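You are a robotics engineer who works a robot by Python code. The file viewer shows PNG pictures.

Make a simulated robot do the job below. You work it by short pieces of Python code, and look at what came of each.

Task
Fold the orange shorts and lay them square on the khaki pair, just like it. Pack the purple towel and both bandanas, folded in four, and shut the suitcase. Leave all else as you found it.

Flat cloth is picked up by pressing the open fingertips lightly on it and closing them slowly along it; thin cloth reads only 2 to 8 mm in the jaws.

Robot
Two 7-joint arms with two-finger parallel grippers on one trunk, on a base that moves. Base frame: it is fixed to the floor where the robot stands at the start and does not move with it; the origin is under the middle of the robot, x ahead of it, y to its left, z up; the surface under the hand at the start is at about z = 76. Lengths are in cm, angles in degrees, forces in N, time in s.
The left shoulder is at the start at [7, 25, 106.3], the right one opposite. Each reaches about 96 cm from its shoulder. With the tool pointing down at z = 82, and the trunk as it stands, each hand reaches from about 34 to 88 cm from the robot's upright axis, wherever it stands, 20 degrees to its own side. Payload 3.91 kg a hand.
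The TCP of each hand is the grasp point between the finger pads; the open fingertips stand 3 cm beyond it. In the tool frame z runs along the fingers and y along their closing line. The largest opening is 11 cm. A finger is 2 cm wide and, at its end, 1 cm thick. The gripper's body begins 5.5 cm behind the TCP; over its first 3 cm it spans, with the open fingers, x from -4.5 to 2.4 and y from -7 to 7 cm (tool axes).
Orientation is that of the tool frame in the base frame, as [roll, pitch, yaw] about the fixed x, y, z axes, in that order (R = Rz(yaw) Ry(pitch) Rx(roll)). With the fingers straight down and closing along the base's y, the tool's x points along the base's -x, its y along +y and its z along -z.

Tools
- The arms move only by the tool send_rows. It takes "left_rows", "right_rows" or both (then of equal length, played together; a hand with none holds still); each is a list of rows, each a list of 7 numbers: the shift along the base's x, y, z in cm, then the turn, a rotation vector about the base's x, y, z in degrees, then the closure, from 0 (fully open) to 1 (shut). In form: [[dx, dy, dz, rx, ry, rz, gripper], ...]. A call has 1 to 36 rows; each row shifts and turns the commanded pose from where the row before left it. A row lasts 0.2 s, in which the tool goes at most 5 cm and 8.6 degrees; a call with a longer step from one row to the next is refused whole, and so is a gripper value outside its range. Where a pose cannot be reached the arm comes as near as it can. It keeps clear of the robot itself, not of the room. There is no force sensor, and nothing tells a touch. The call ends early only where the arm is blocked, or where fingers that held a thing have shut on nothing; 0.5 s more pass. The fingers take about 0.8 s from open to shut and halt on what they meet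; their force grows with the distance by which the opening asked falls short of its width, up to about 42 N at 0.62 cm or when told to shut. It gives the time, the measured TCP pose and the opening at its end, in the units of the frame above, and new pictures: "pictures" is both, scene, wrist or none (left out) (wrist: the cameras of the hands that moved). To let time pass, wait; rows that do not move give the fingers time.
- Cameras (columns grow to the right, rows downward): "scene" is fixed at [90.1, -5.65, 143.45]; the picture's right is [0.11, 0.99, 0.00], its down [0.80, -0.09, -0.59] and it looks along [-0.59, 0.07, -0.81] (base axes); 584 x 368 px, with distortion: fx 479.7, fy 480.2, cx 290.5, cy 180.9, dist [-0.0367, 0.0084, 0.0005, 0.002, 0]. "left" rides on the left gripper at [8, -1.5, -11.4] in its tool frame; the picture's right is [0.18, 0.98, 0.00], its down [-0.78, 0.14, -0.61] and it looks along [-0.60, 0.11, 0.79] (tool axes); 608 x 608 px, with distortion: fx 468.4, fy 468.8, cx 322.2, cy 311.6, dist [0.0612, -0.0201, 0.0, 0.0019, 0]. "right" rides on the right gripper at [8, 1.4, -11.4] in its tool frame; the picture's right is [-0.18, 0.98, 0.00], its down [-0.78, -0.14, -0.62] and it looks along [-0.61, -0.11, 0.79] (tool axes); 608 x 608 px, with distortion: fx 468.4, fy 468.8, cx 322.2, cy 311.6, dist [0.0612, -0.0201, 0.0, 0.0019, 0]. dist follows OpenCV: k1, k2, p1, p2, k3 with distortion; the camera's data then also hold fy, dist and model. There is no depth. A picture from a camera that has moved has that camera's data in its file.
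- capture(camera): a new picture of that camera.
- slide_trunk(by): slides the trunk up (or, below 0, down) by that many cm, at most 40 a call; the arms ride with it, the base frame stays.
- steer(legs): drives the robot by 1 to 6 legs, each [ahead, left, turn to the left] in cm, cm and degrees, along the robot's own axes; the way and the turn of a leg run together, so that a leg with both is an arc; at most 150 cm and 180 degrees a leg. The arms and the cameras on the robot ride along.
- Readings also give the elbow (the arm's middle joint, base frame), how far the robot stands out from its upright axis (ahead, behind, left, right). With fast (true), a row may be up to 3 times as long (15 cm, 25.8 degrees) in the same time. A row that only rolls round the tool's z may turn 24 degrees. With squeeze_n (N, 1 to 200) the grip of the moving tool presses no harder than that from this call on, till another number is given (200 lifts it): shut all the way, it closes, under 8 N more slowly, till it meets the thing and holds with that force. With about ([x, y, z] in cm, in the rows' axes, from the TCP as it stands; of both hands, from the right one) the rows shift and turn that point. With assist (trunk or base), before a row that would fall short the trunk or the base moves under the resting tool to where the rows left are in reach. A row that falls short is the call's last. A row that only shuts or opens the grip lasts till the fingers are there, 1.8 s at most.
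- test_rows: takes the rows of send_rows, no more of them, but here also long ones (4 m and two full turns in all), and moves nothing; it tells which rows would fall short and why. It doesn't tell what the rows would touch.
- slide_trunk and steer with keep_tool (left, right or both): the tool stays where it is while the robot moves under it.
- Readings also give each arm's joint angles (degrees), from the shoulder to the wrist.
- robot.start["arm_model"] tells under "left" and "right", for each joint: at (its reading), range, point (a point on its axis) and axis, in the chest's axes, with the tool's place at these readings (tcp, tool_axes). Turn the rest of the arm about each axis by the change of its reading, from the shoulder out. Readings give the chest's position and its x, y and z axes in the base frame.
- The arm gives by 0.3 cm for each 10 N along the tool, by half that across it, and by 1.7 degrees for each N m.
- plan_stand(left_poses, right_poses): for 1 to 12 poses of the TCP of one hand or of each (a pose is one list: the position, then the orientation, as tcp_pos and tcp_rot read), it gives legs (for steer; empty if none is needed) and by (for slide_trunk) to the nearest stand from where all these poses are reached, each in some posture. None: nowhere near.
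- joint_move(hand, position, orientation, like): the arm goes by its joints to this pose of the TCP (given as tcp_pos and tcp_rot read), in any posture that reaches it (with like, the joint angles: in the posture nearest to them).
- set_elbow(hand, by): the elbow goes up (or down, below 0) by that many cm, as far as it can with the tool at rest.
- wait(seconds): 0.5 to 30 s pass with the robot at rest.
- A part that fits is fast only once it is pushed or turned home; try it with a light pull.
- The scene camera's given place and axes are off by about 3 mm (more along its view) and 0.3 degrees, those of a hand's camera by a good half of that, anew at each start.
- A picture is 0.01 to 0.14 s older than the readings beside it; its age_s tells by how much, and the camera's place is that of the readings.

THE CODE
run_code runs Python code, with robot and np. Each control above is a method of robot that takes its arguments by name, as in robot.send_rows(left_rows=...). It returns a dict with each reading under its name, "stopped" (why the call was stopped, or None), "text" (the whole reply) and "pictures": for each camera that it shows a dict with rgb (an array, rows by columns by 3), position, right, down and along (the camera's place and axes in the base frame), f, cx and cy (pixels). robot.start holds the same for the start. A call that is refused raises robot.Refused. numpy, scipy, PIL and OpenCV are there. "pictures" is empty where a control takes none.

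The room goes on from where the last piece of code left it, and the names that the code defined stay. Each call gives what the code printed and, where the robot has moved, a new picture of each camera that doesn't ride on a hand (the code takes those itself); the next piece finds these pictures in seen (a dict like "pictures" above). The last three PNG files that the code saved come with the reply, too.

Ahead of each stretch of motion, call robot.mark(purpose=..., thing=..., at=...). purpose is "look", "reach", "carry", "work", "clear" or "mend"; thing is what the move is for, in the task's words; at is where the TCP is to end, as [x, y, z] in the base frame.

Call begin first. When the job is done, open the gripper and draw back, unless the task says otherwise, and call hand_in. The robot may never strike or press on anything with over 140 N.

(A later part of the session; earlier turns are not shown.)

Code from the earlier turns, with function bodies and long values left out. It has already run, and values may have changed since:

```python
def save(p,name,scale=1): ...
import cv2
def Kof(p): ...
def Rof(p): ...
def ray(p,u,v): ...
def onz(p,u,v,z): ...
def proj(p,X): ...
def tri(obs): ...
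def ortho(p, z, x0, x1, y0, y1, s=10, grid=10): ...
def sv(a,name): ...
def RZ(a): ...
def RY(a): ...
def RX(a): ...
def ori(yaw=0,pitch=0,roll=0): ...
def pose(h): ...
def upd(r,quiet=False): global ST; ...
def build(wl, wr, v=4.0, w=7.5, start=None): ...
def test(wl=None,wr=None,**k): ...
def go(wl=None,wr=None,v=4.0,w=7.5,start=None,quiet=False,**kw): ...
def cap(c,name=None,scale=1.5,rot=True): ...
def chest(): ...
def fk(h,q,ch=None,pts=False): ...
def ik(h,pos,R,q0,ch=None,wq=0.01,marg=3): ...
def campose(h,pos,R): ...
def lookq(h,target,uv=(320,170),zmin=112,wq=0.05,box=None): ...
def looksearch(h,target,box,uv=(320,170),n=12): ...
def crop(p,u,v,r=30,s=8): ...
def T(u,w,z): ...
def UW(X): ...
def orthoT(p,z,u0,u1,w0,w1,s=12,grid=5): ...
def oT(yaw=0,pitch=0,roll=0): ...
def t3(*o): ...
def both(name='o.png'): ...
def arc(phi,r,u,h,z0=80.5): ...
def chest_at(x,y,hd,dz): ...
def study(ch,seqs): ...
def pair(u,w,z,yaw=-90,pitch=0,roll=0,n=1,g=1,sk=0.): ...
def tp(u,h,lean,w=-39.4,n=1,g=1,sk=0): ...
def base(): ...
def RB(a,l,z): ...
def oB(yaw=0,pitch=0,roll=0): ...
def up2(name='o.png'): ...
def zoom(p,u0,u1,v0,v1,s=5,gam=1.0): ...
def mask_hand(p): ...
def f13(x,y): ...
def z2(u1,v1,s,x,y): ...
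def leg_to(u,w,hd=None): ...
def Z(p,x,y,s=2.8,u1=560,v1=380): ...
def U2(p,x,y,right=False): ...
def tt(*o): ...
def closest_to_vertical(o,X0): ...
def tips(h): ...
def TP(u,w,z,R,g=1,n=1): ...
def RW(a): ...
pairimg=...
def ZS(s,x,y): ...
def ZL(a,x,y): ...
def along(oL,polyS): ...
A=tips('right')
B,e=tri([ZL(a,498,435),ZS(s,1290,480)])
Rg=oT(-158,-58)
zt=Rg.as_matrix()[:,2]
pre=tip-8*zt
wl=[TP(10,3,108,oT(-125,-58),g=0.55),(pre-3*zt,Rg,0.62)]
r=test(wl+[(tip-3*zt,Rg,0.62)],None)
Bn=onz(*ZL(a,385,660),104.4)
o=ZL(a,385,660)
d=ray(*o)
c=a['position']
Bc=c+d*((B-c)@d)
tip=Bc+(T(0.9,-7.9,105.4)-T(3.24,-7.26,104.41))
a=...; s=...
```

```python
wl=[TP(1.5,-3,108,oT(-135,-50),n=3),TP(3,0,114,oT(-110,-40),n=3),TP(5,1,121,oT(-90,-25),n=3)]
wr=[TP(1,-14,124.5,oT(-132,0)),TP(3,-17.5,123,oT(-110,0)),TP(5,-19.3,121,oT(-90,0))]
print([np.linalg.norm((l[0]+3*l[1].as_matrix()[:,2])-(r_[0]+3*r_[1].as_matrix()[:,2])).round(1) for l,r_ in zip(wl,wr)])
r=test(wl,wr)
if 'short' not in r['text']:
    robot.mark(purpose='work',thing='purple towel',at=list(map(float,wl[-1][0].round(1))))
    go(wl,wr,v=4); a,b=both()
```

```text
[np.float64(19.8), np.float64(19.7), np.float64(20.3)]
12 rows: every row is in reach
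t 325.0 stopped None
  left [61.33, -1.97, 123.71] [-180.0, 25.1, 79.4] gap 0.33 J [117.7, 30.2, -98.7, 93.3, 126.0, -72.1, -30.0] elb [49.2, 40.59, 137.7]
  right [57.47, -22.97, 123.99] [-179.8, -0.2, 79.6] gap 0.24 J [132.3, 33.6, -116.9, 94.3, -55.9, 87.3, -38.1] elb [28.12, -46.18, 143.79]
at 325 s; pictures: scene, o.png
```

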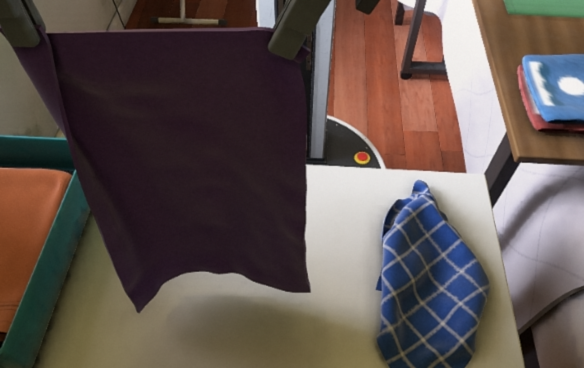

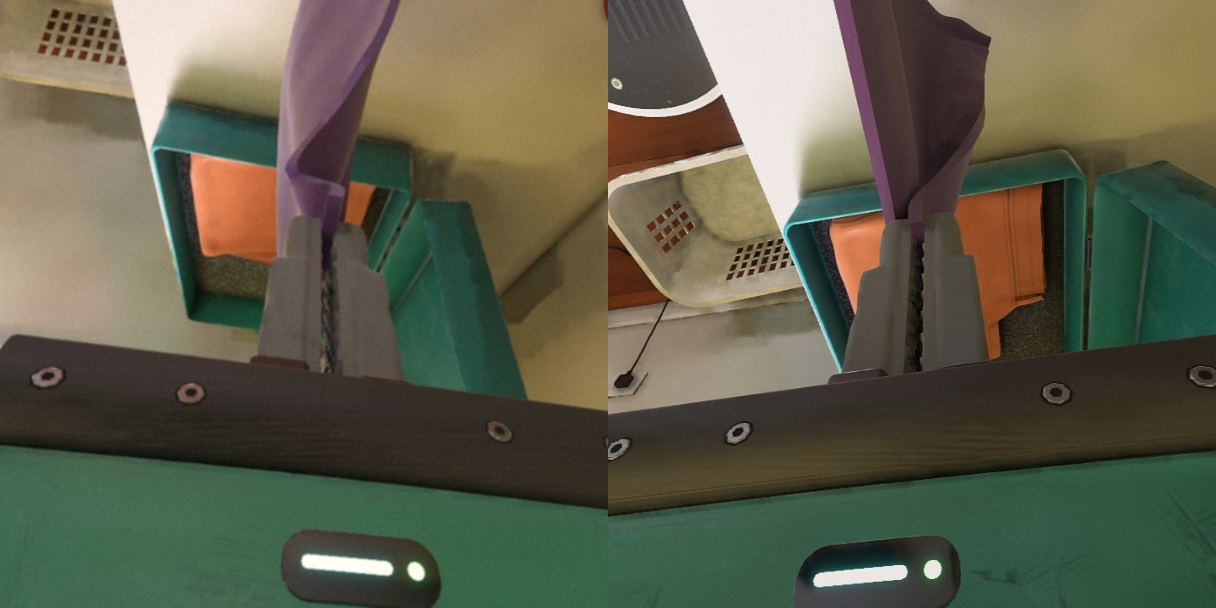

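```python
def duo(u,z,roll=0,wl_=1.0,dw=20.3,g=1,n=1,pl=-22,pr=0,sk=0):
    return TP(u-sk/2,wl_,z,oT(-90,pl,roll),g,n),TP(u+sk/2,wl_-dw,z,oT(-90,pr,roll),g,n)
def run(path,**k): return go([p[0] for p in path],[p[1] for p in path],**k)
def tst(path): return test([p[0] for p in path],[p[1] for p in path])
path=[duo(14,120,5),duo(15,116,8,n=2),duo(9,112,8),duo(1,106,8),duo(-6,101,5),duo(-8,97,0,n=2)]
r=tst(path+[duo(2,90,-15),duo(10,78,-35)])
if 'short' not in r['text']:
    robot.mark(purpose='work',thing='purple towel',at=list(map(float,T(10,-19,81).round(1))))
    run(path,v=3.4); a,b=both(); s=cap('scene'); sv((255*(orthoT(s,76.6,-20,20,-33,12,20)/255)**0.7).astype(np.uint8),'o2.png')
```

```text
23 rows: every row is in reach
t 331.2 stopped None
  left [48.51, 0.32, 99.88] [179.5, 21.9, 79.4] gap 0.33 J [109.0, 32.2, -117.5, 123.2, 96.0, -45.3, -5.0] elb [50.98, 41.61, 131.89]
  right [44.48, -20.69, 100.09] [180.0, -0.4, 79.5] gap 0.24 J [118.3, 40.8, -126.8, 127.0, -82.5, 63.6, -11.9] elb [29.51, -50.79, 135.29]
at 332 s; pictures: scene, o.png, o2.png
```

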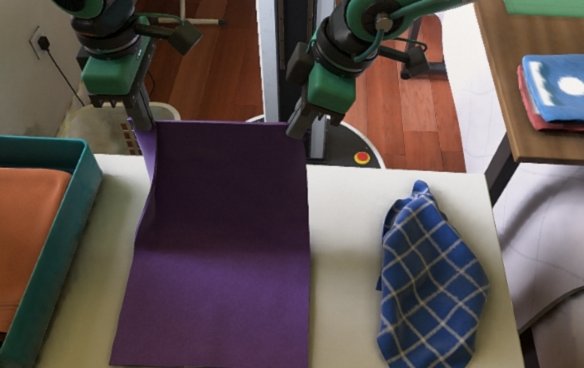

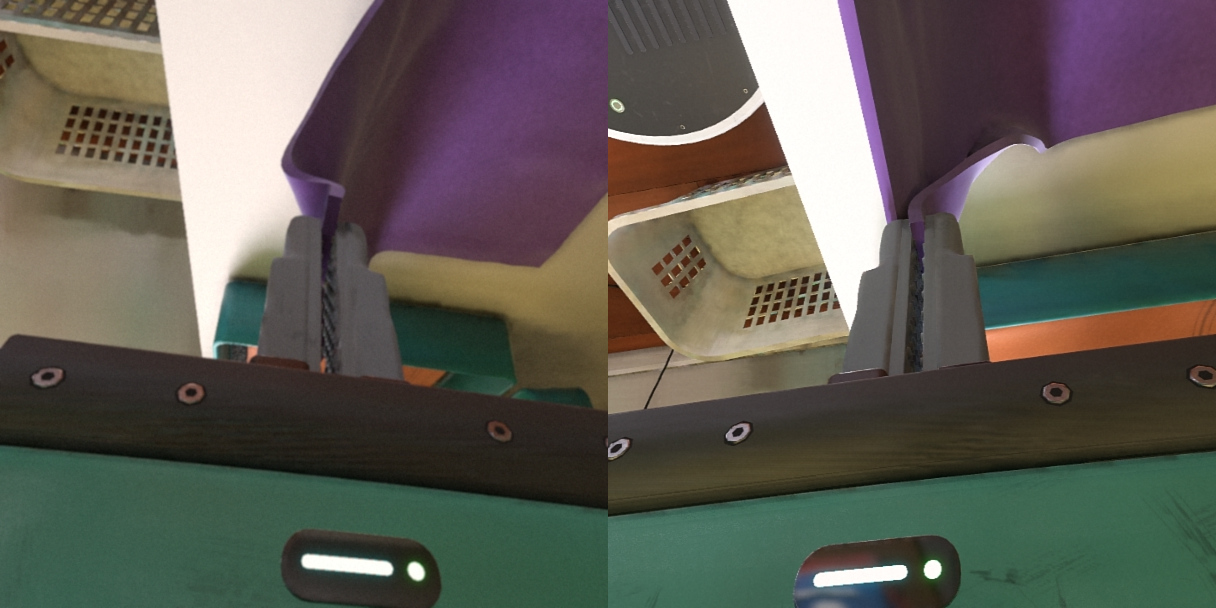

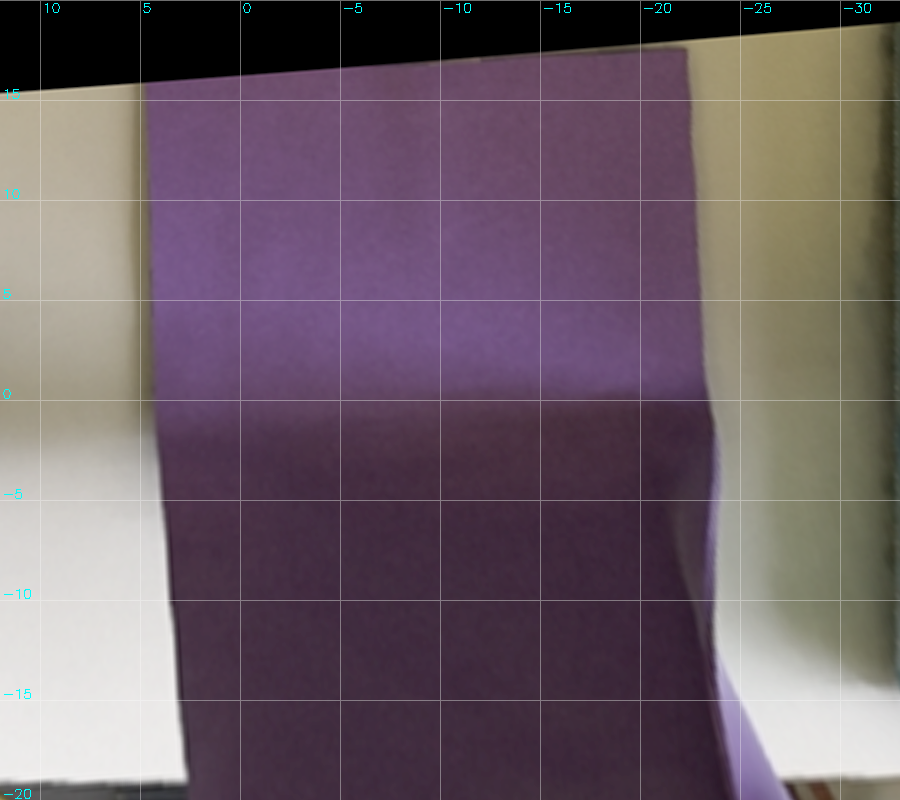

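```python
rows=[[0,0,0,0,0,-170/9,1]]*9
r=robot.test_rows(right_rows=rows); print(r['text'])
if 'short' not in r['text']:
    upd(robot.send_rows(right_rows=rows,pictures='none')); a,b=both()
```

```text
every row is in reach
t 334.6 stopped None
  left [48.53, 0.4, 99.84] [179.6, 21.8, 79.3] gap 0.33 J [108.9, 32.3, -117.5, 123.2, 96.1, -45.4, -5.4] elb [51.0, 41.69, 131.79]
  right [44.52, -20.72, 100.09] [179.9, 0.1, -90.6] gap 0.24 J [118.3, 40.7, -126.7, 126.9, -82.5, 63.9, 158.3] elb [29.59, -50.71, 135.3]
at 335 s; pictures: scene, o.png
```

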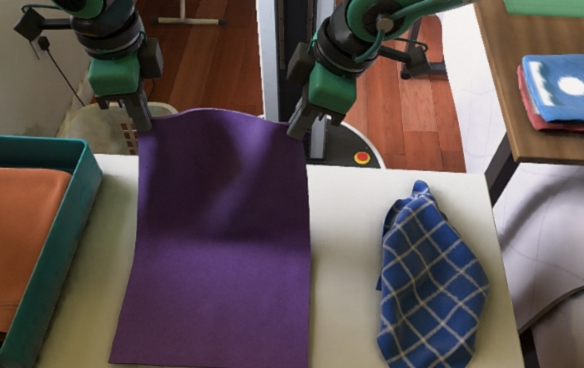

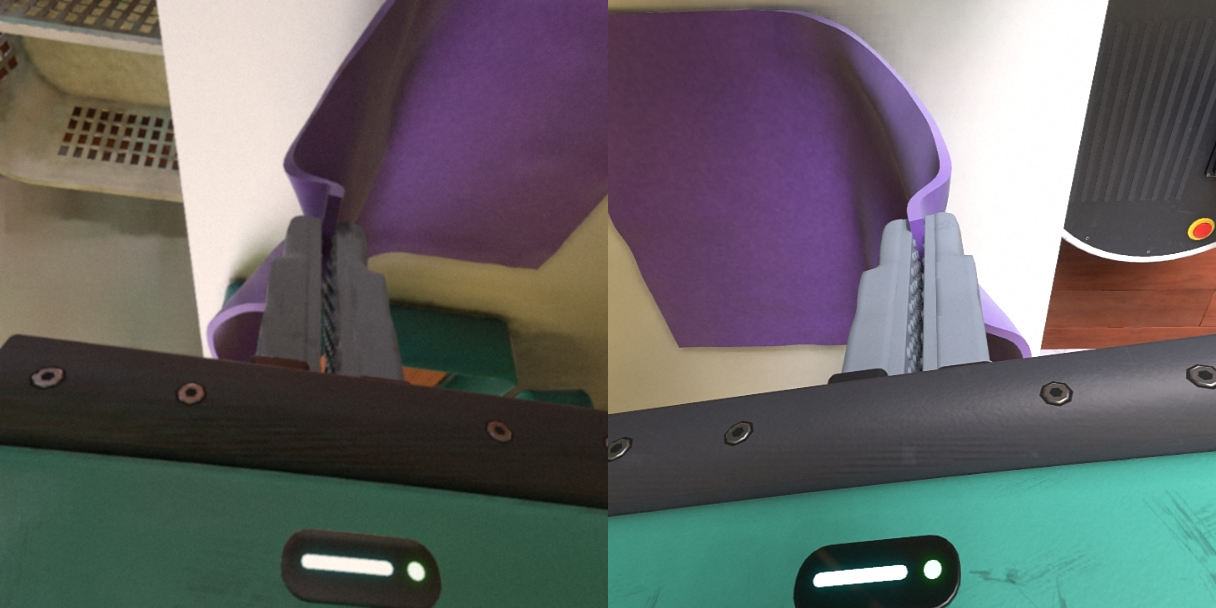

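```python
print('far corners',UW(onz(b,680-608,347,76.6)),UW(onz(a,537,268,76.6)))
def fl(u,z,lean,pl=-22,g=1,n=1,wl_=2.2,wr_=-21.0,sk=1.0):
    return TP(u-sk/2,wl_,z,RW(lean)*oT(-88,pl),g,n),TP(u+sk/2,wr_,z,RW(lean)*oT(98,0),g,n)
path=[fl(-4,95.5,3,wl_=1.8,wr_=-21.2,n=2),fl(2,92,8,-20,wl_=2.0,wr_=-21.2),fl(8,87,14,-16),fl(12.5,82,20,-12,wl_=2.4),fl(15.0,78.2,22,-10,wl_=2.6,wr_=-20.7,n=2)]
r=tst(path)
if 'short' not in r['text']:
    run(path,v=3.3); a,b=both()
```

```text
far corners [16.81  3.81 76.6 ] [ 17.93 -23.21  76.6 ]
11 rows: every row is in reach
t 338.1 stopped None
  left [71.87, -2.95, 80.93] [-157.6, 8.6, 85.1] gap 0.33 J [78.7, 4.1, -112.1, 39.5, 121.5, -79.5, -57.3] elb [53.5, 22.1, 112.9]
  right [68.58, -26.59, 80.95] [158.6, 3.0, -93.4] gap 0.24 J [82.9, 14.0, -121.6, 44.7, -59.7, 81.2, 107.2] elb [42.9, -36.01, 115.7]
at 338 s; pictures: scene, o.png
```

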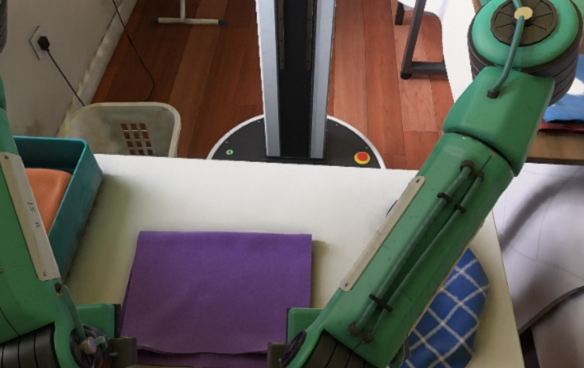

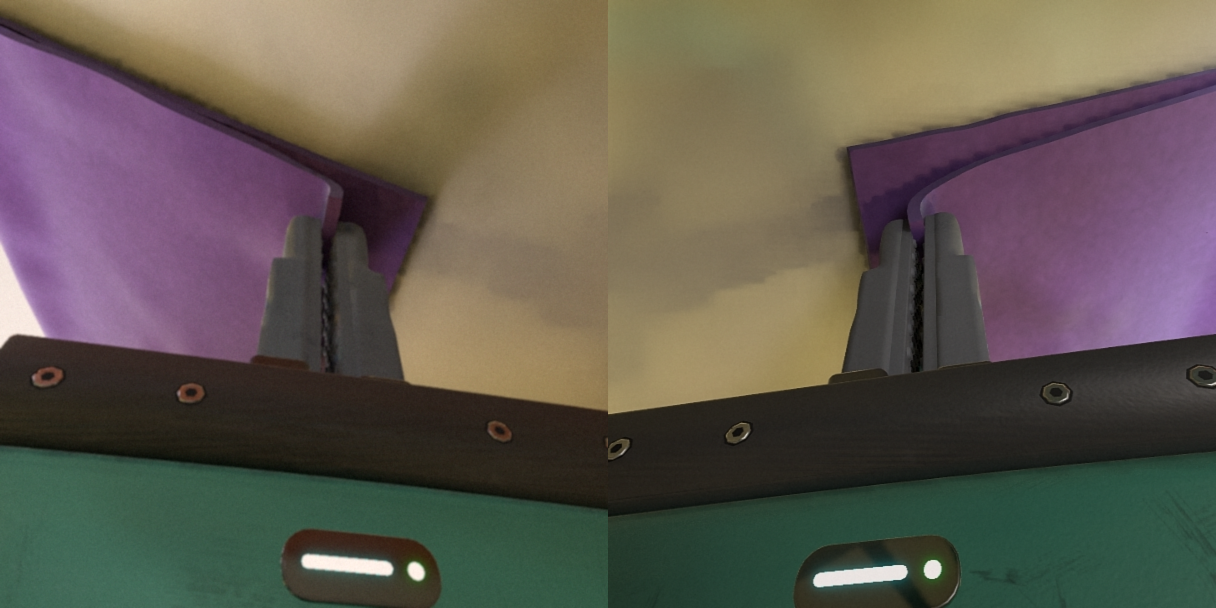

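```python
robot.mark(purpose='clear',thing='purple towel',at=list(map(float,T(16,2,90).round(1))))
path=[fl(15.2,78.2,22,-10,wl_=2.6,wr_=-20.7,n=2,g=0.72),fl(17.0,80.5,20,-10,wl_=2.6,wr_=-20.7,n=2,g=0.68),fl(15,88,10,-8,wl_=2.6,wr_=-21.5,n=2,g=0.6)]
run(path)
robot.mark(purpose='reach',thing='purple towel',at=list(map(float,T(7,-21,79.2).round(1))))
wl=[TP(10,-4,92,oT(-45,0),0.6),TP(7,-19,86,oT(2,0),0.6)]
wr=[TP(6,-32,104,oT(150,0),0.5),TP(-6,-42,106,oT(-160,0),0.4)]
r=test(wl,wr)
if 'short' not in r['text']:
    go(wl,wr,w=8.4); a=cap('left'); s=cap('scene')
    sv((255*(np.hstack([orthoT(s,77,-12,22,-30,10,18),orthoT(a,77,-12,22,-30,10,18)])/255)**0.75).astype(np.uint8),'o2.png')
```

```text
t 340.7 stopped None
  left [71.28, -2.96, 90.96] [-169.8, 7.4, 83.1] gap 4.41 J [92.7, 12.8, -115.2, 65.0, 116.7, -69.8, -43.1] elb [54.92, 27.99, 122.71]
  right [67.8, -27.19, 91.04] [169.7, 1.5, -92.5] gap 4.38 J [96.9, 24.1, -122.3, 68.8, -65.4, 73.3, 118.9] elb [40.0, -42.39, 125.02]
15 rows: every row is in reach
t 344.9 stopped None
  left [59.48, -23.27, 89.03] [179.7, 0.0, 171.2] gap 4.41 J [92.5, -13.5, -117.7, 59.8, 107.1, -67.2, 70.5] elb [50.79, 10.29, 122.09]
  right [42.51, -43.29, 108.83] [-180.0, -0.3, 9.4] gap 6.66 J [126.7, 75.1, -120.6, 119.4, -80.1, 89.7, 22.4] elb [9.51, -60.7, 127.69]
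at 345 s; pictures: scene, o2.png
```

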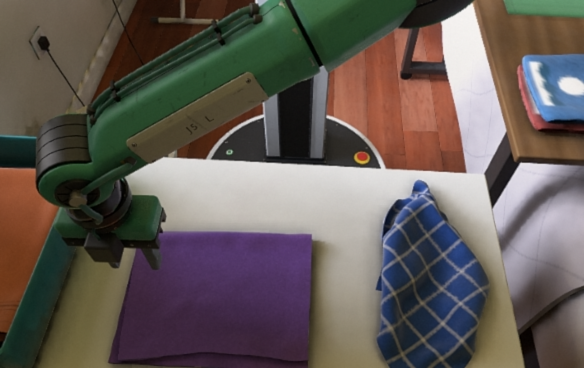

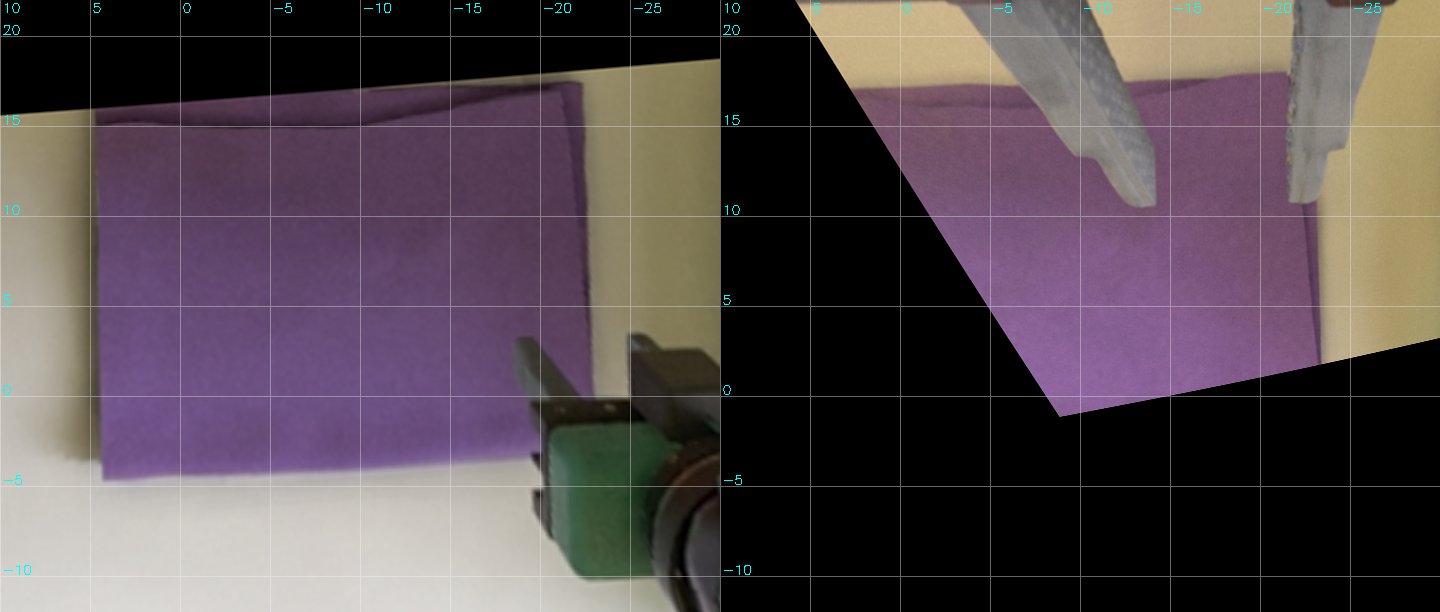

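```python
go([TP(7,-21.4,78.5,oT(2,0,6),0.54,3),TP(7,-21.4,76.3,oT(2,0,6),0.54,2)],None); print(UW(tips('left')))
a=cap('left')
robot.mark(purpose='work',thing='purple towel',at=list(map(float,T(6,2,81).round(1))))
go([(None,None,1,7),(None,None,1,1)],None); print(UW(tips('left'))); b=cap('left'); sv(np.hstack([a['rgb'],b['rgb']]),'o.png')
```

```text
t 346.4 stopped None
  left [58.95, -25.74, 79.46] [174.0, 0.0, 171.7] gap 5.1 J [76.3, -23.1, -115.1, 38.0, 94.9, -73.3, 65.0] elb [46.09, 4.81, 112.19]
  right [42.37, -43.25, 108.95] [180.0, -0.4, 9.4] gap 6.66 J [126.6, 75.2, -120.7, 119.4, -80.3, 89.6, 22.4] elb [9.49, -60.69, 127.89]
[  7.   -21.31  76.48]
t 354.2 stopped None
  left [59.02, -25.7, 79.55] [174.1, 0.3, 171.6] gap 0.84 J [76.4, -22.8, -115.0, 38.5, 94.5, -73.1, 65.3] elb [46.31, 4.9, 112.29]
  right [42.42, -43.28, 108.93] [180.0, -0.4, 9.4] gap 6.66 J [126.6, 75.1, -120.7, 119.4, -80.2, 89.6, 22.3] elb [9.51, -60.7, 127.78]
[  7.07 -21.26  76.57]
at 354 s; pictures: scene, o.png
```

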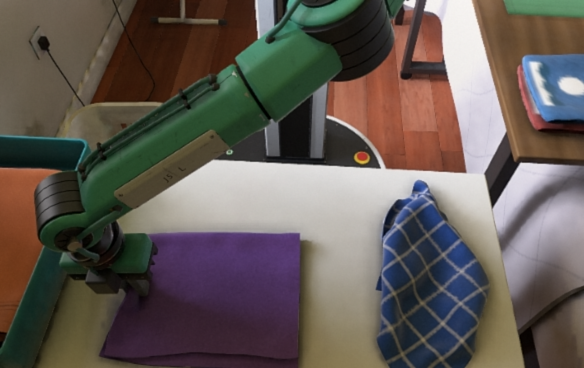

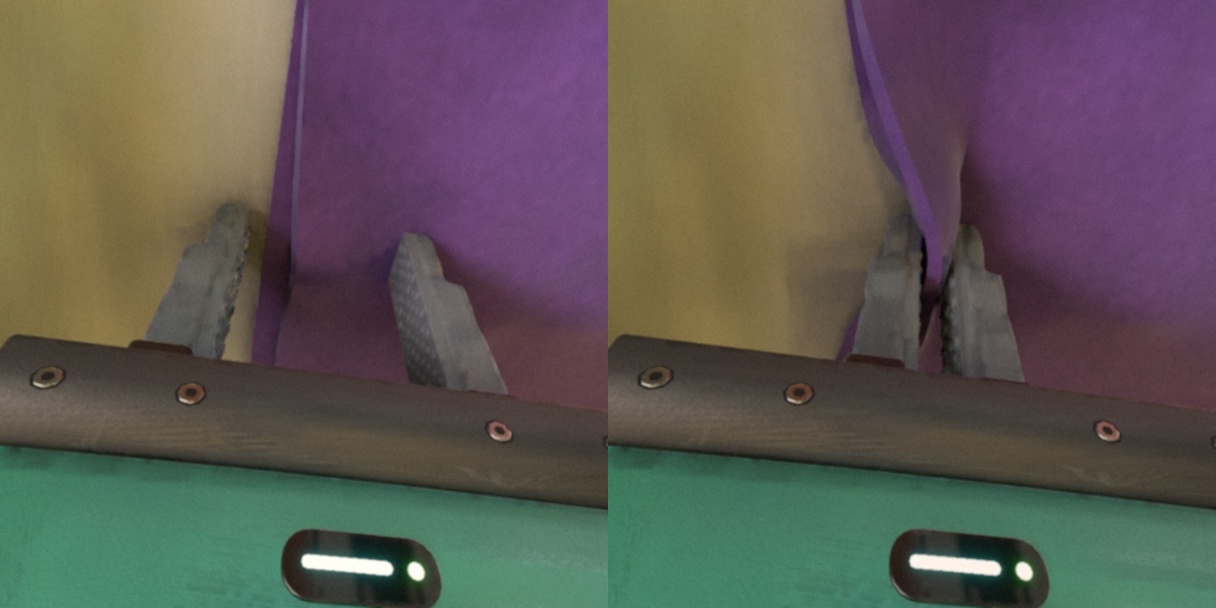

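```python
wl=[TP(7,-20.3,80.5,oT(2,0,6),n=2),TP(6.9,-16.5,84.8,oT(2,0,0),n=2),TP(6.7,-10.5,86.3,oT(2,0,-10),n=2),TP(6.5,-4.8,84.5,oT(2,0,-20),n=2),TP(6.3,-1.0,81.3,oT(2,0,-28),n=2),TP(6.3,0.4,78.8,oT(2,0,-32),n=2)]
r=test(wl,None)
if 'short' not in r['text']:
    go(wl,None); a=cap('left'); s=cap('scene'); sv(a['rgb'],'o.png')
```

```text
12 rows: every row is in reach
t 357.6 stopped None
  left [62.41, -2.47, 81.07] [-148.1, -0.5, 171.3] gap 0.75 J [74.5, 29.6, -103.9, 88.1, 97.2, -41.2, 51.7] elb [51.81, 39.68, 111.4]
  right [42.46, -43.29, 108.92] [180.0, -0.4, 9.4] gap 6.66 J [126.7, 75.4, -120.6, 119.3, -80.2, 89.8, 22.1] elb [9.29, -60.81, 127.71]
at 358 s; pictures: scene, o.png
```

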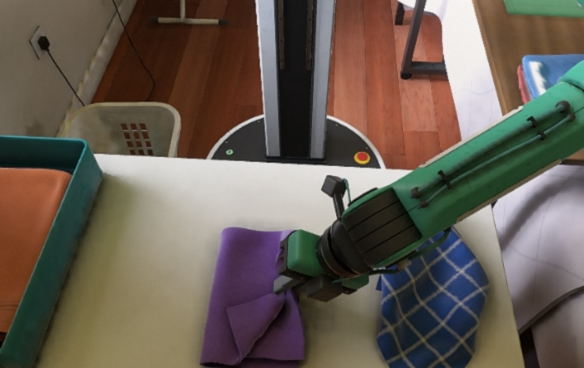

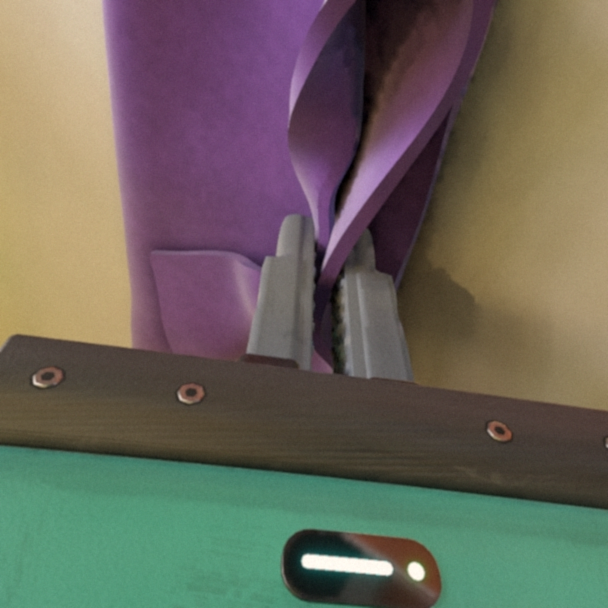

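```python
robot.mark(purpose='clear',thing='purple towel',at=list(map(float,T(3,3,95).round(1))))
wl=[(None,None,0.72,2),TP(6.3,3.8,79.6,oT(2,0,-25),0.68,3),TP(3,2,89,oT(2,0,-5),0.6,3)]
go(wl,None); a=cap('left'); s=cap('scene')
sv((255*(np.hstack([orthoT(s,77.5,-8,22,-18,10,25),orthoT(a,77.5,-8,22,-18,10,25)])/255)**0.75).astype(np.uint8),'o2.png')
```

```text
t 360.8 stopped None
  left [59.29, -1.59, 91.87] [-174.7, 0.5, 171.6] gap 4.38 J [93.8, 22.9, -110.5, 98.9, 91.2, -65.3, 76.7] elb [54.2, 34.99, 123.2]
  right [42.46, -43.3, 108.91] [180.0, -0.4, 9.4] gap 6.66 J [126.7, 75.3, -120.7, 119.3, -80.2, 89.7, 22.1] elb [9.4, -60.8, 127.69]
at 361 s; pictures: scene, o2.png
```

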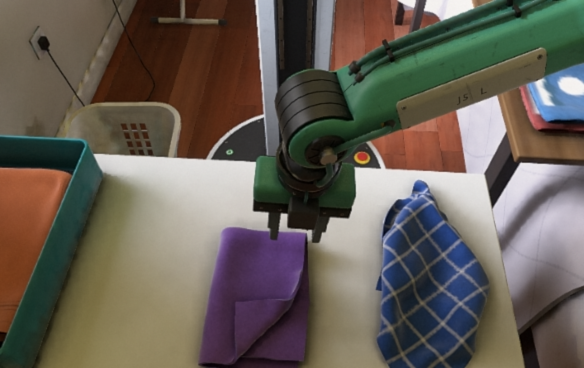

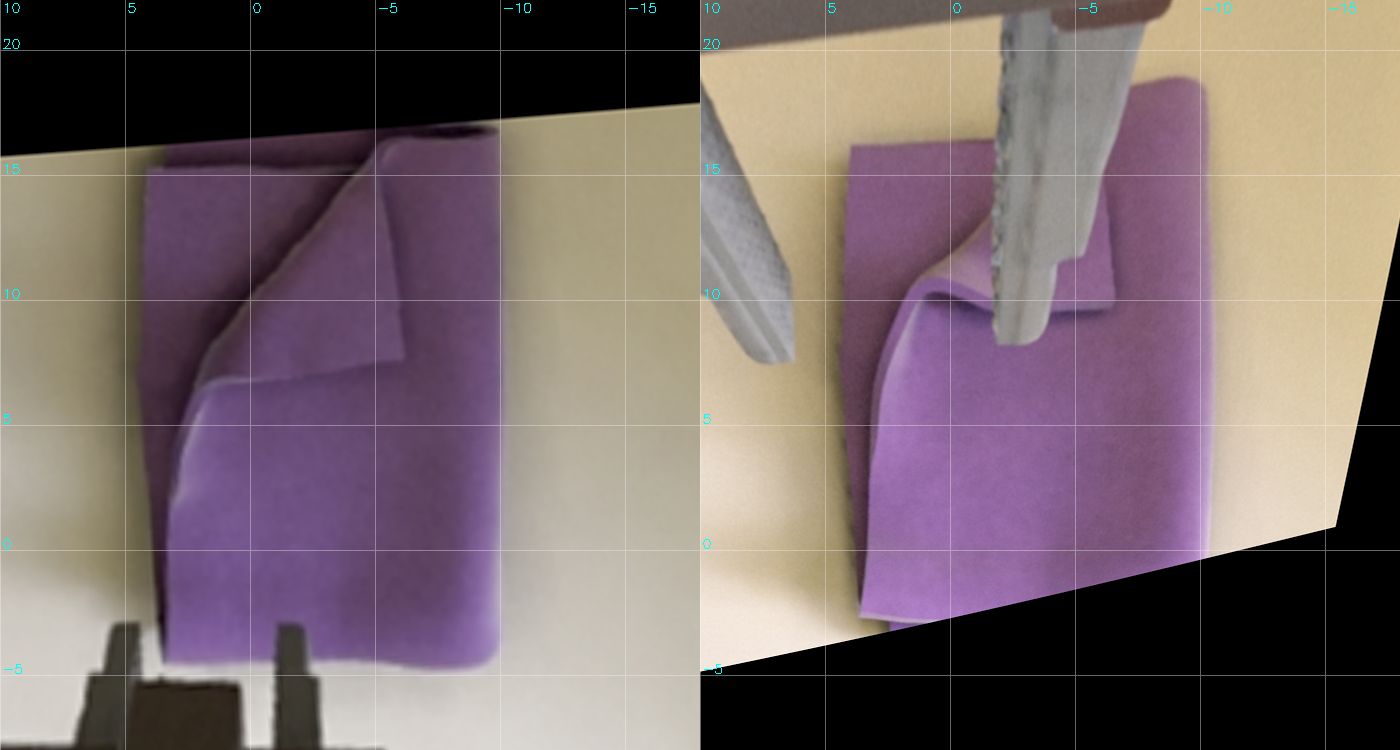

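```python
s=cap('scene'); l=cap('left')
sv(up2(s['rgb']) if False else s['rgb'],'s.png')
sv(l['rgb'],'l.png')
print(pose('left'),pose('right'))
```

```text
(array([59.29, -1.59, 91.87]), Rotation.from_matrix(array([[-0.99,  0.15, -0.  ],
                            [ 0.15,  0.98, -0.09],
                            [-0.01, -0.09, -1.  ]]))) (array([ 42.46, -43.3 , 108.91]), Rotation.from_matrix(array([[ 0.99,  0.16,  0.01],
                            [ 0.16, -0.99,  0.  ],
                            [ 0.01,  0.  , -1.  ]])))
at 361 s; pictures: s.png, l.png
```

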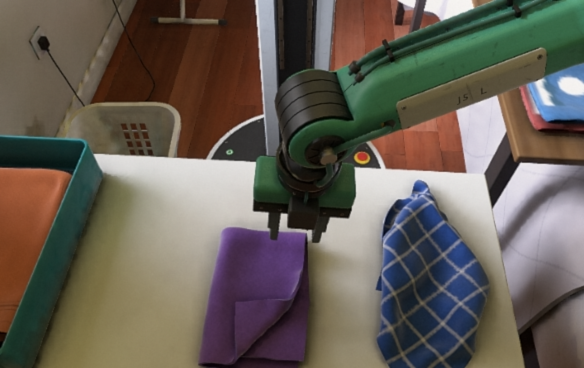

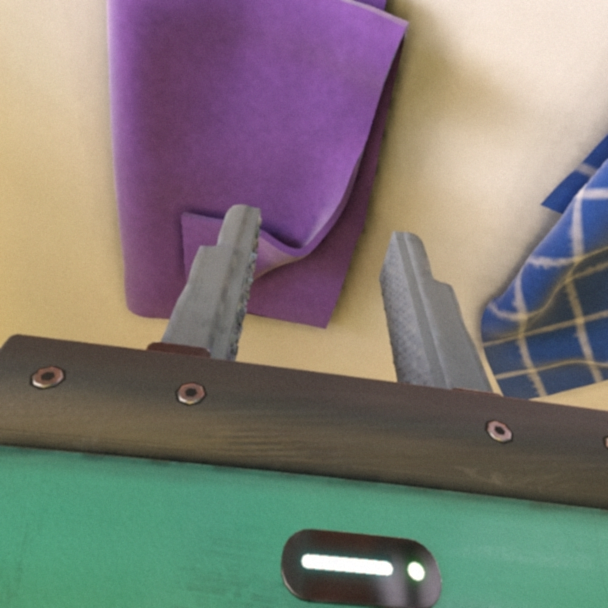

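```python
def crop(p,u0,u1,v0,v1,sc=5,gam=0.7):
    im=p['rgb'][v0:v1,u0:u1].astype(float); im=(255*(im/255)**gam).astype(np.uint8)
    im=cv2.resize(im,None,fx=sc,fy=sc,interpolation=cv2.INTER_CUBIC)
    im=np.ascontiguousarray(im)
    for u in range((u0//20+1)*20,u1,20):
        x=int((u-u0+0.5)*sc); cv2.line(im,(x,0),(x,8),(255,255,0),1); cv2.putText(im,str(u),(x-12,20),cv2.FONT_HERSHEY_SIMPLEX,0.4,(255,255,0),1)
    for v in range((v0//20+1)*20,v1,20):
        y=int((v-v0+0.5)*sc); cv2.line(im,(0,y),(8,y),(255,255,0),1); cv2.putText(im,str(v),(10,y+4),cv2.FONT_HERSHEY_SIMPLEX,0.4,(255,255,0),1)
    return im
sv(crop(s,180,330,215,368,6),'s.png')
sv(crop(l,110,420,100,345,3),'l.png')
```

```text
at 361 s; pictures: s.png, l.png
```

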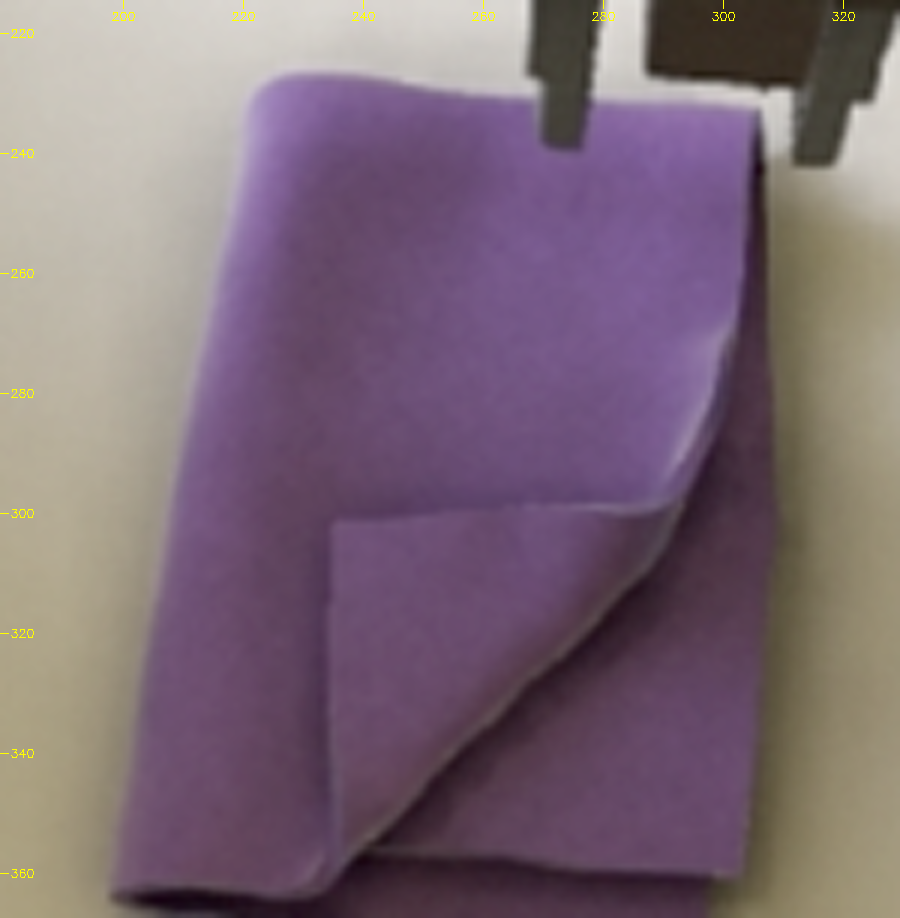

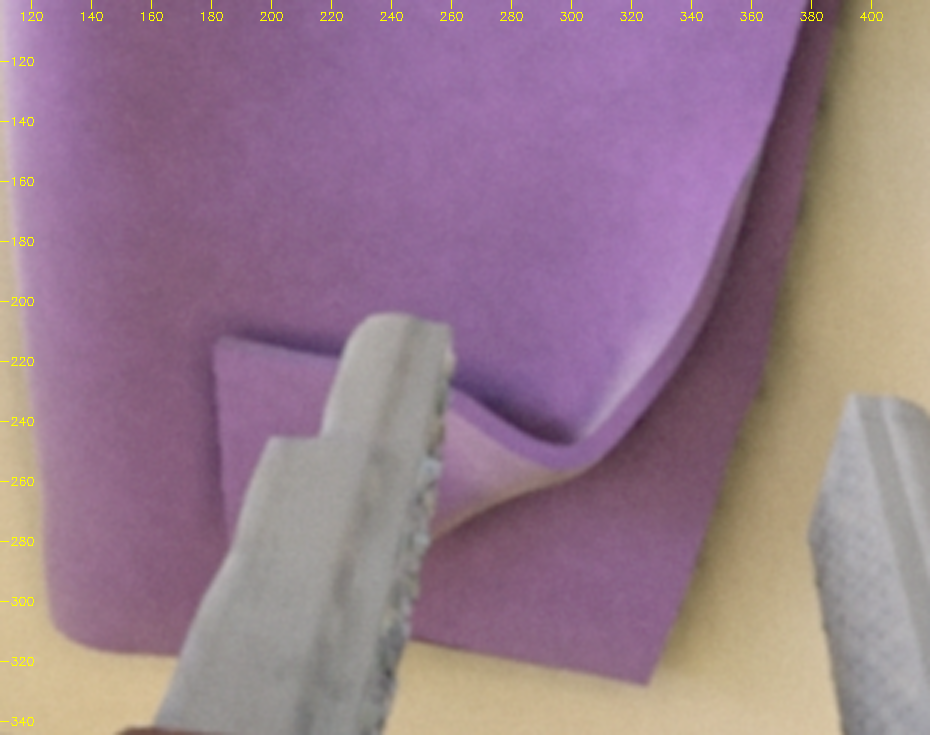

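```python
print('tip',tt((s,235,301.3),(l,182,213)))
print('bend',tt((s,292,298.5),(l,302,251)))
print('corner',tt((s,303,361),(l,326,328)))
print('near-left',tt((s,305.5,233),(l,407,21)))
print('far right',tt((s,198.5,363.5),(l,127,308)))
for z in (77,78,79,80):
    print(z,[np.round(UW(onz(s,*q,z)),1) for q in [(235,301.3),(292,298.5),(233,363),(303,361),(305.5,233),(222,230),(198.5,363.5)]])
print(UW(tips('left')) if np.ndim(tips('left'))==1 else [UW(x) for x in tips('left')])
```

```text
tip (array([ 8.52, -5.82, 79.73]), [0.0, 0.0])
bend (array([ 8.16,  1.67, 81.27]), [0.46, 0.46])
corner (array([15.54,  4.03, 78.25]), [0.08, 0.08])
near-left (array([-2.92,  3.39, 80.13]), [0.02, 0.02])
far right (array([17.11, -9.53, 79.01]), [0.0, 0.0])
77 [array([ 7.4, -6.2, 77. ]), array([ 6.4,  2. , 77. ]), array([16.2, -5.3, 77. ]), array([15.2,  4.1, 77. ]), array([-4.7,  3.4, 77. ]), array([ -4.3, -10. ,  77. ]), array([16.6, -9.9, 77. ])]
78 [array([ 7.8, -6.1, 78. ]), array([ 6.8,  2. , 78. ]), array([16.4, -5.2, 78. ]), array([15.5,  4.1, 78. ]), array([-4.2,  3.4, 78. ]), array([-3.7, -9.8, 78. ]), array([16.8, -9.7, 78. ])]
79 [array([ 8.2, -5.9, 79. ]), array([ 7.2,  2.1, 79. ]), array([16.7, -5. , 79. ]), array([15.7,  4.1, 79. ]), array([-3.6,  3.4, 79. ]), array([-3.2, -9.6, 79. ]), array([17.1, -9.5, 79. ])]
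80 [array([ 8.6, -5.8, 80. ]), array([ 7.6,  2.1, 80. ]), array([17. , -4.9, 80. ]), array([16. ,  4.1, 80. ]), array([-3. ,  3.4, 80. ]), array([-2.6, -9.4, 80. ]), array([17.4, -9.3, 80. ])]
[ 2.98  1.91 88.88]
at 361 s; pictures: none, as the robot has not moved
```

```python
nrm=np.array([0.59,0.807]); tip=np.array([8.52,-5.85])
Rf=oT(-36,0,10)
c=tip+1.35*nrm
robot.mark(purpose='reach',thing='purple towel',at=[float(x) for x in TP(c[0],c[1],78.8,Rf)[0]])
r=go([TP(c[0],c[1],82.0,Rf,0.67)],None)
s=cap('scene'); l=cap('left')
sv(crop(s,180,330,215,368,6),'s.png')
sv(crop(l,170,470,80,345,3),'l.png')
print(UW(tips('left')))
```

```text
t 363.1 stopped None
  left [64.04, -9.85, 85.01] [169.9, -0.3, 133.4] gap 3.66 J [88.6, 2.6, -115.6, 74.6, 87.0, -71.0, 37.8] elb [54.19, 20.9, 119.51]
  right [42.45, -43.31, 108.92] [180.0, -0.4, 9.4] gap 6.66 J [126.8, 75.3, -120.6, 119.4, -80.1, 89.8, 22.3] elb [9.4, -60.8, 127.69]
[ 9.41 -4.64 82.06]
at 363 s; pictures: scene, s.png, l.png
```

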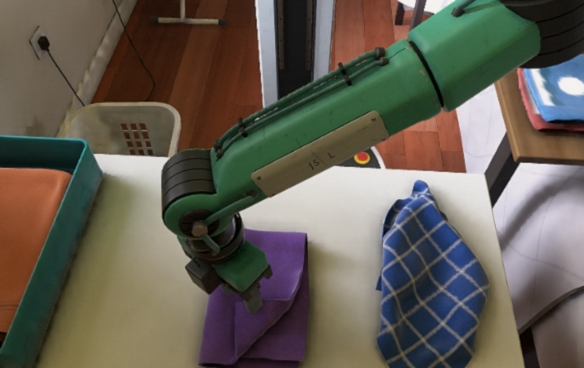

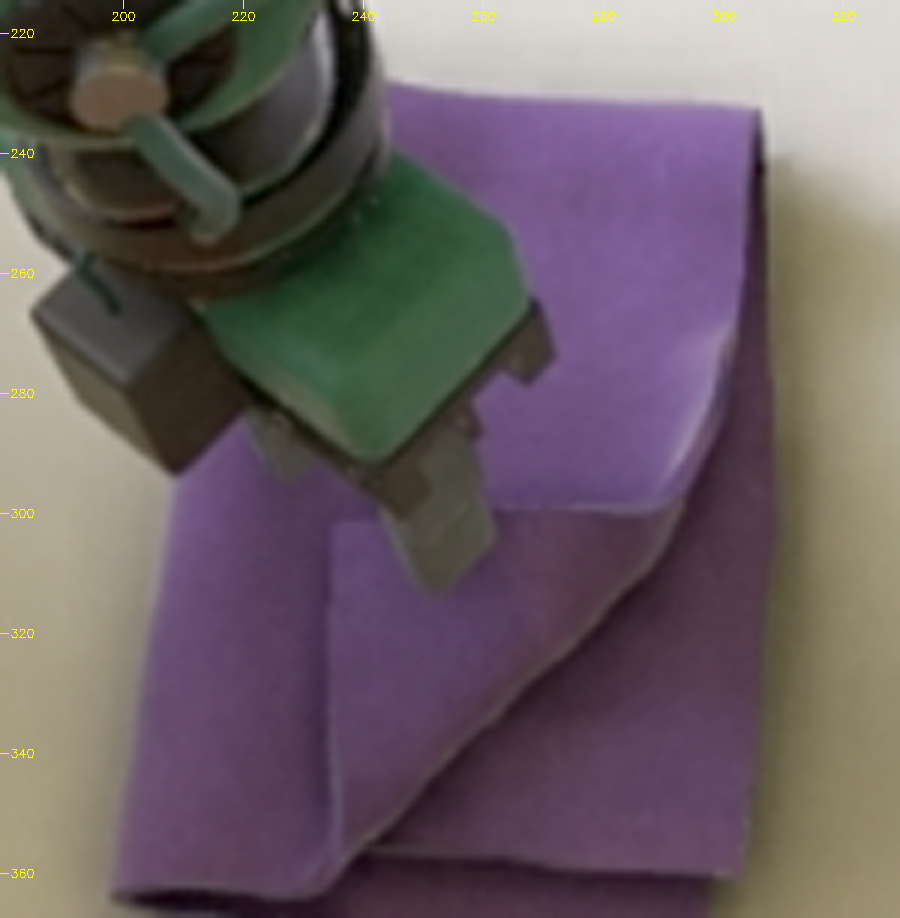

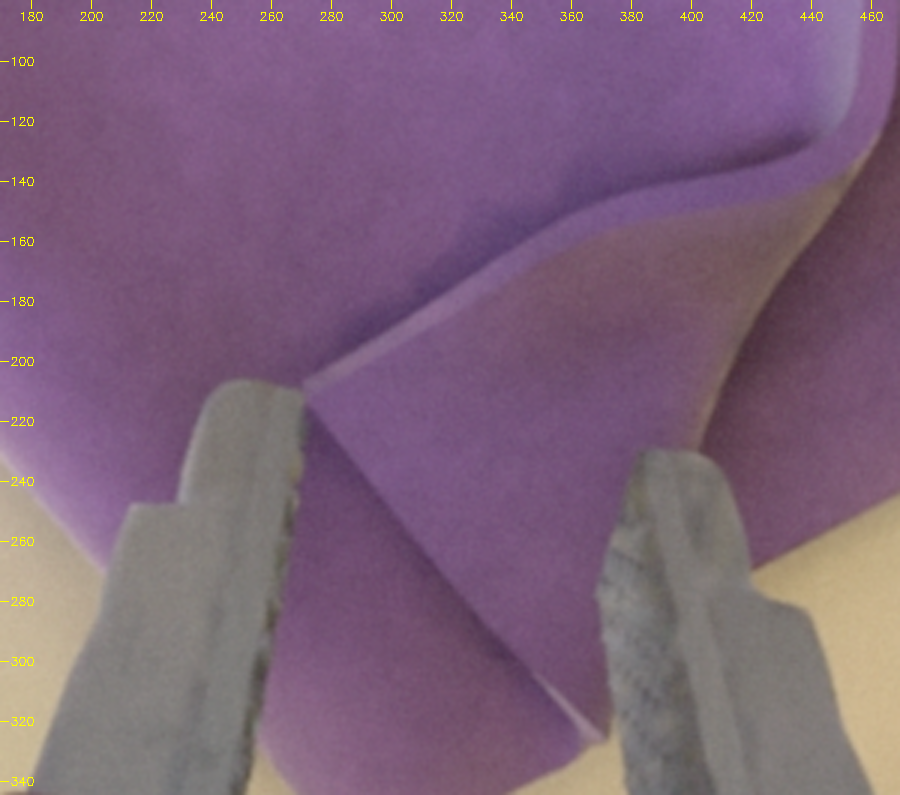

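```python
X,e=tt((s,235,301.3),(l,271,212)); print(X,e)
print('bend',tt((s,292,298.5),(l,450,135)))
tip=X[:2]
c=tip+1.35*nrm; c2=tip-0.2*nrm
robot.mark(purpose='reach',thing='purple towel',at=[float(x) for x in TP(c2[0],c2[1],78.6,Rf)[0]])
zt=X[2]-0.95
r=go([TP(c[0],c[1],zt,Rf,0.67,2),TP(c2[0],c2[1],zt-0.1,Rf,0.955,7),(None,None,1.0,2)],None)
s=cap('scene'); l=cap('left')
sv(crop(s,180,330,215,368,6),'s.png')
sv(crop(l,170,470,80,345,3),'l.png')
print(UW(tips('left')))
```

```text
[ 8.61 -5.87 79.97] [0.09, 0.09]
bend (array([ 8.41,  1.41, 81.31]), [0.76, 0.76])
t 370.8 stopped None
  left [62.83, -10.98, 81.88] [170.0, -0.1, 133.5] gap 0.21 J [85.9, 0.3, -117.3, 72.7, 85.6, -68.8, 39.5] elb [53.79, 19.42, 117.61]
  right [42.46, -43.31, 108.91] [180.0, -0.4, 9.4] gap 6.66 J [126.8, 75.3, -120.6, 119.4, -80.2, 89.8, 22.3] elb [9.4, -60.8, 127.69]
[ 8.44 -5.98 78.93]
at 371 s; pictures: scene, s.png, l.png
```

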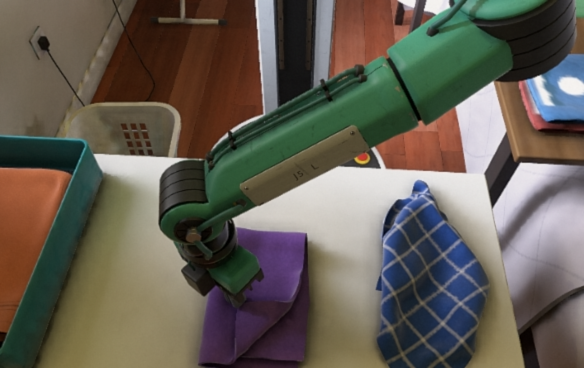

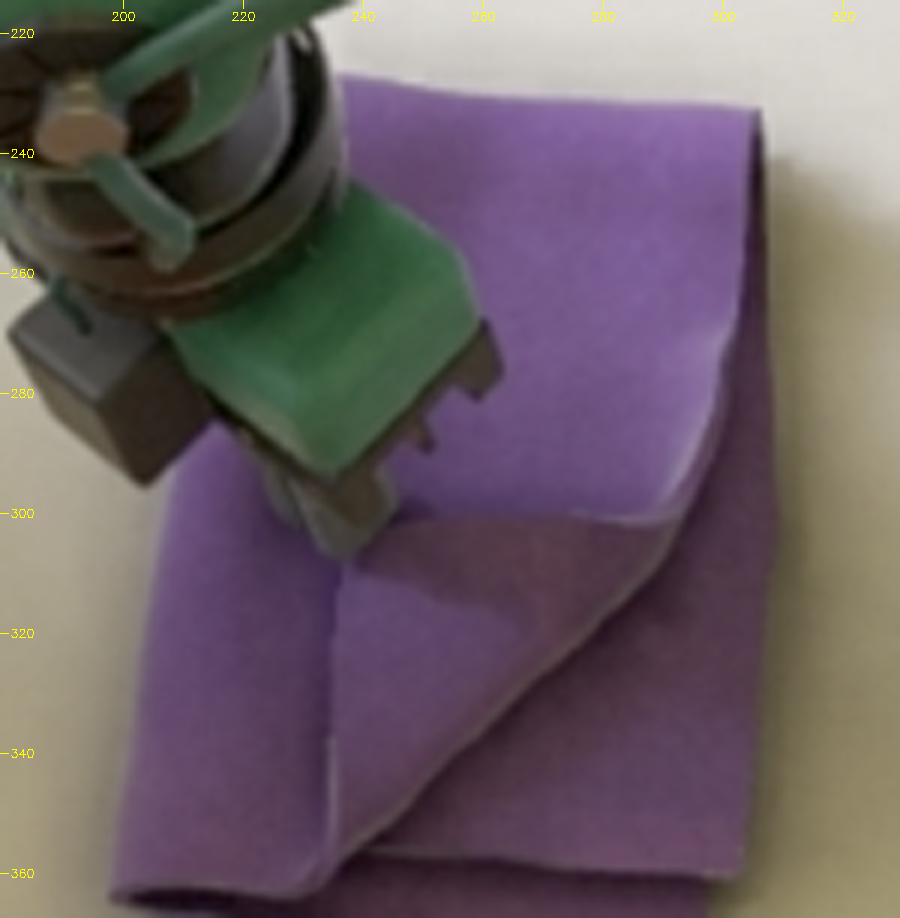

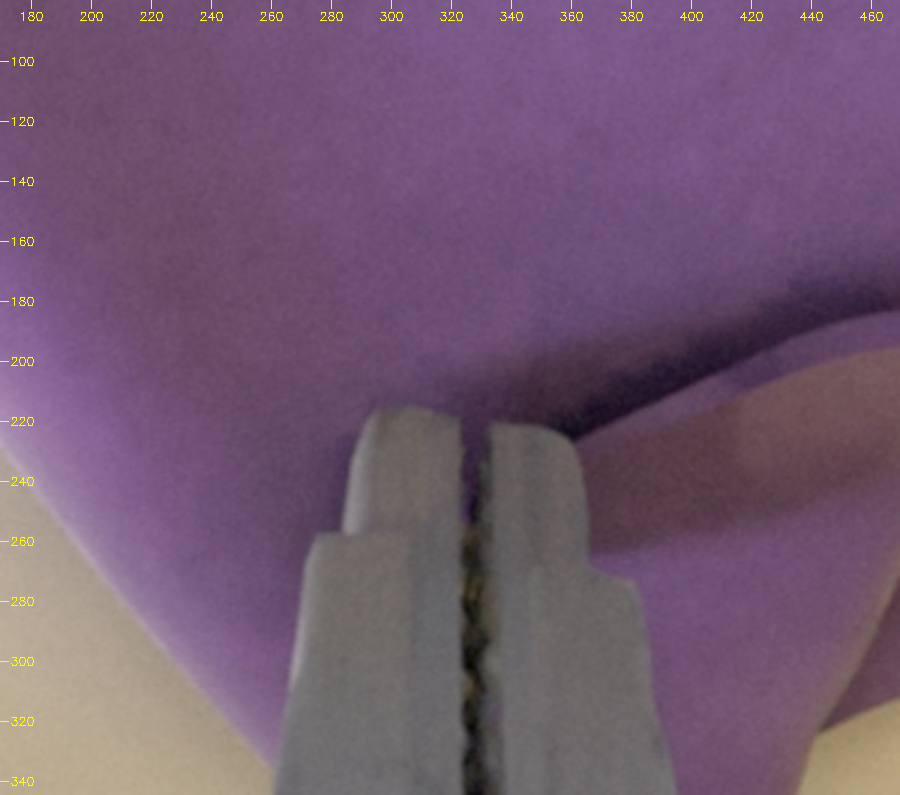

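```python
def q(d): return tip+d*nrm
robot.mark(purpose='work',thing='purple towel',at=[float(x) for x in TP(15.7,3.9,80,oT(-36,0,-25))[0]])
r=go([TP(*q(0.8),82.0,oT(-36,0,5),1,2),TP(*q(4.5),84.0,oT(-36,0,-8),1,2)],None)
s=cap('scene'); l=cap('left')
sv(crop(s,180,330,215,368,6),'s.png')
sv(crop(l,120,520,40,345,2.3),'l.png')
```

```text
t 372.1 stopped None
  left [67.04, -7.19, 87.04] [-171.9, 0.1, 133.4] gap 0.0 J [85.5, 11.7, -107.1, 71.3, 99.4, -68.2, 20.6] elb [54.69, 27.22, 117.82]
  right [42.45, -43.31, 108.9] [180.0, -0.4, 9.4] gap 6.66 J [126.7, 75.4, -120.7, 119.4, -80.2, 89.7, 22.2] elb [9.31, -60.8, 127.7]
at 372 s; pictures: scene, s.png, l.png
```

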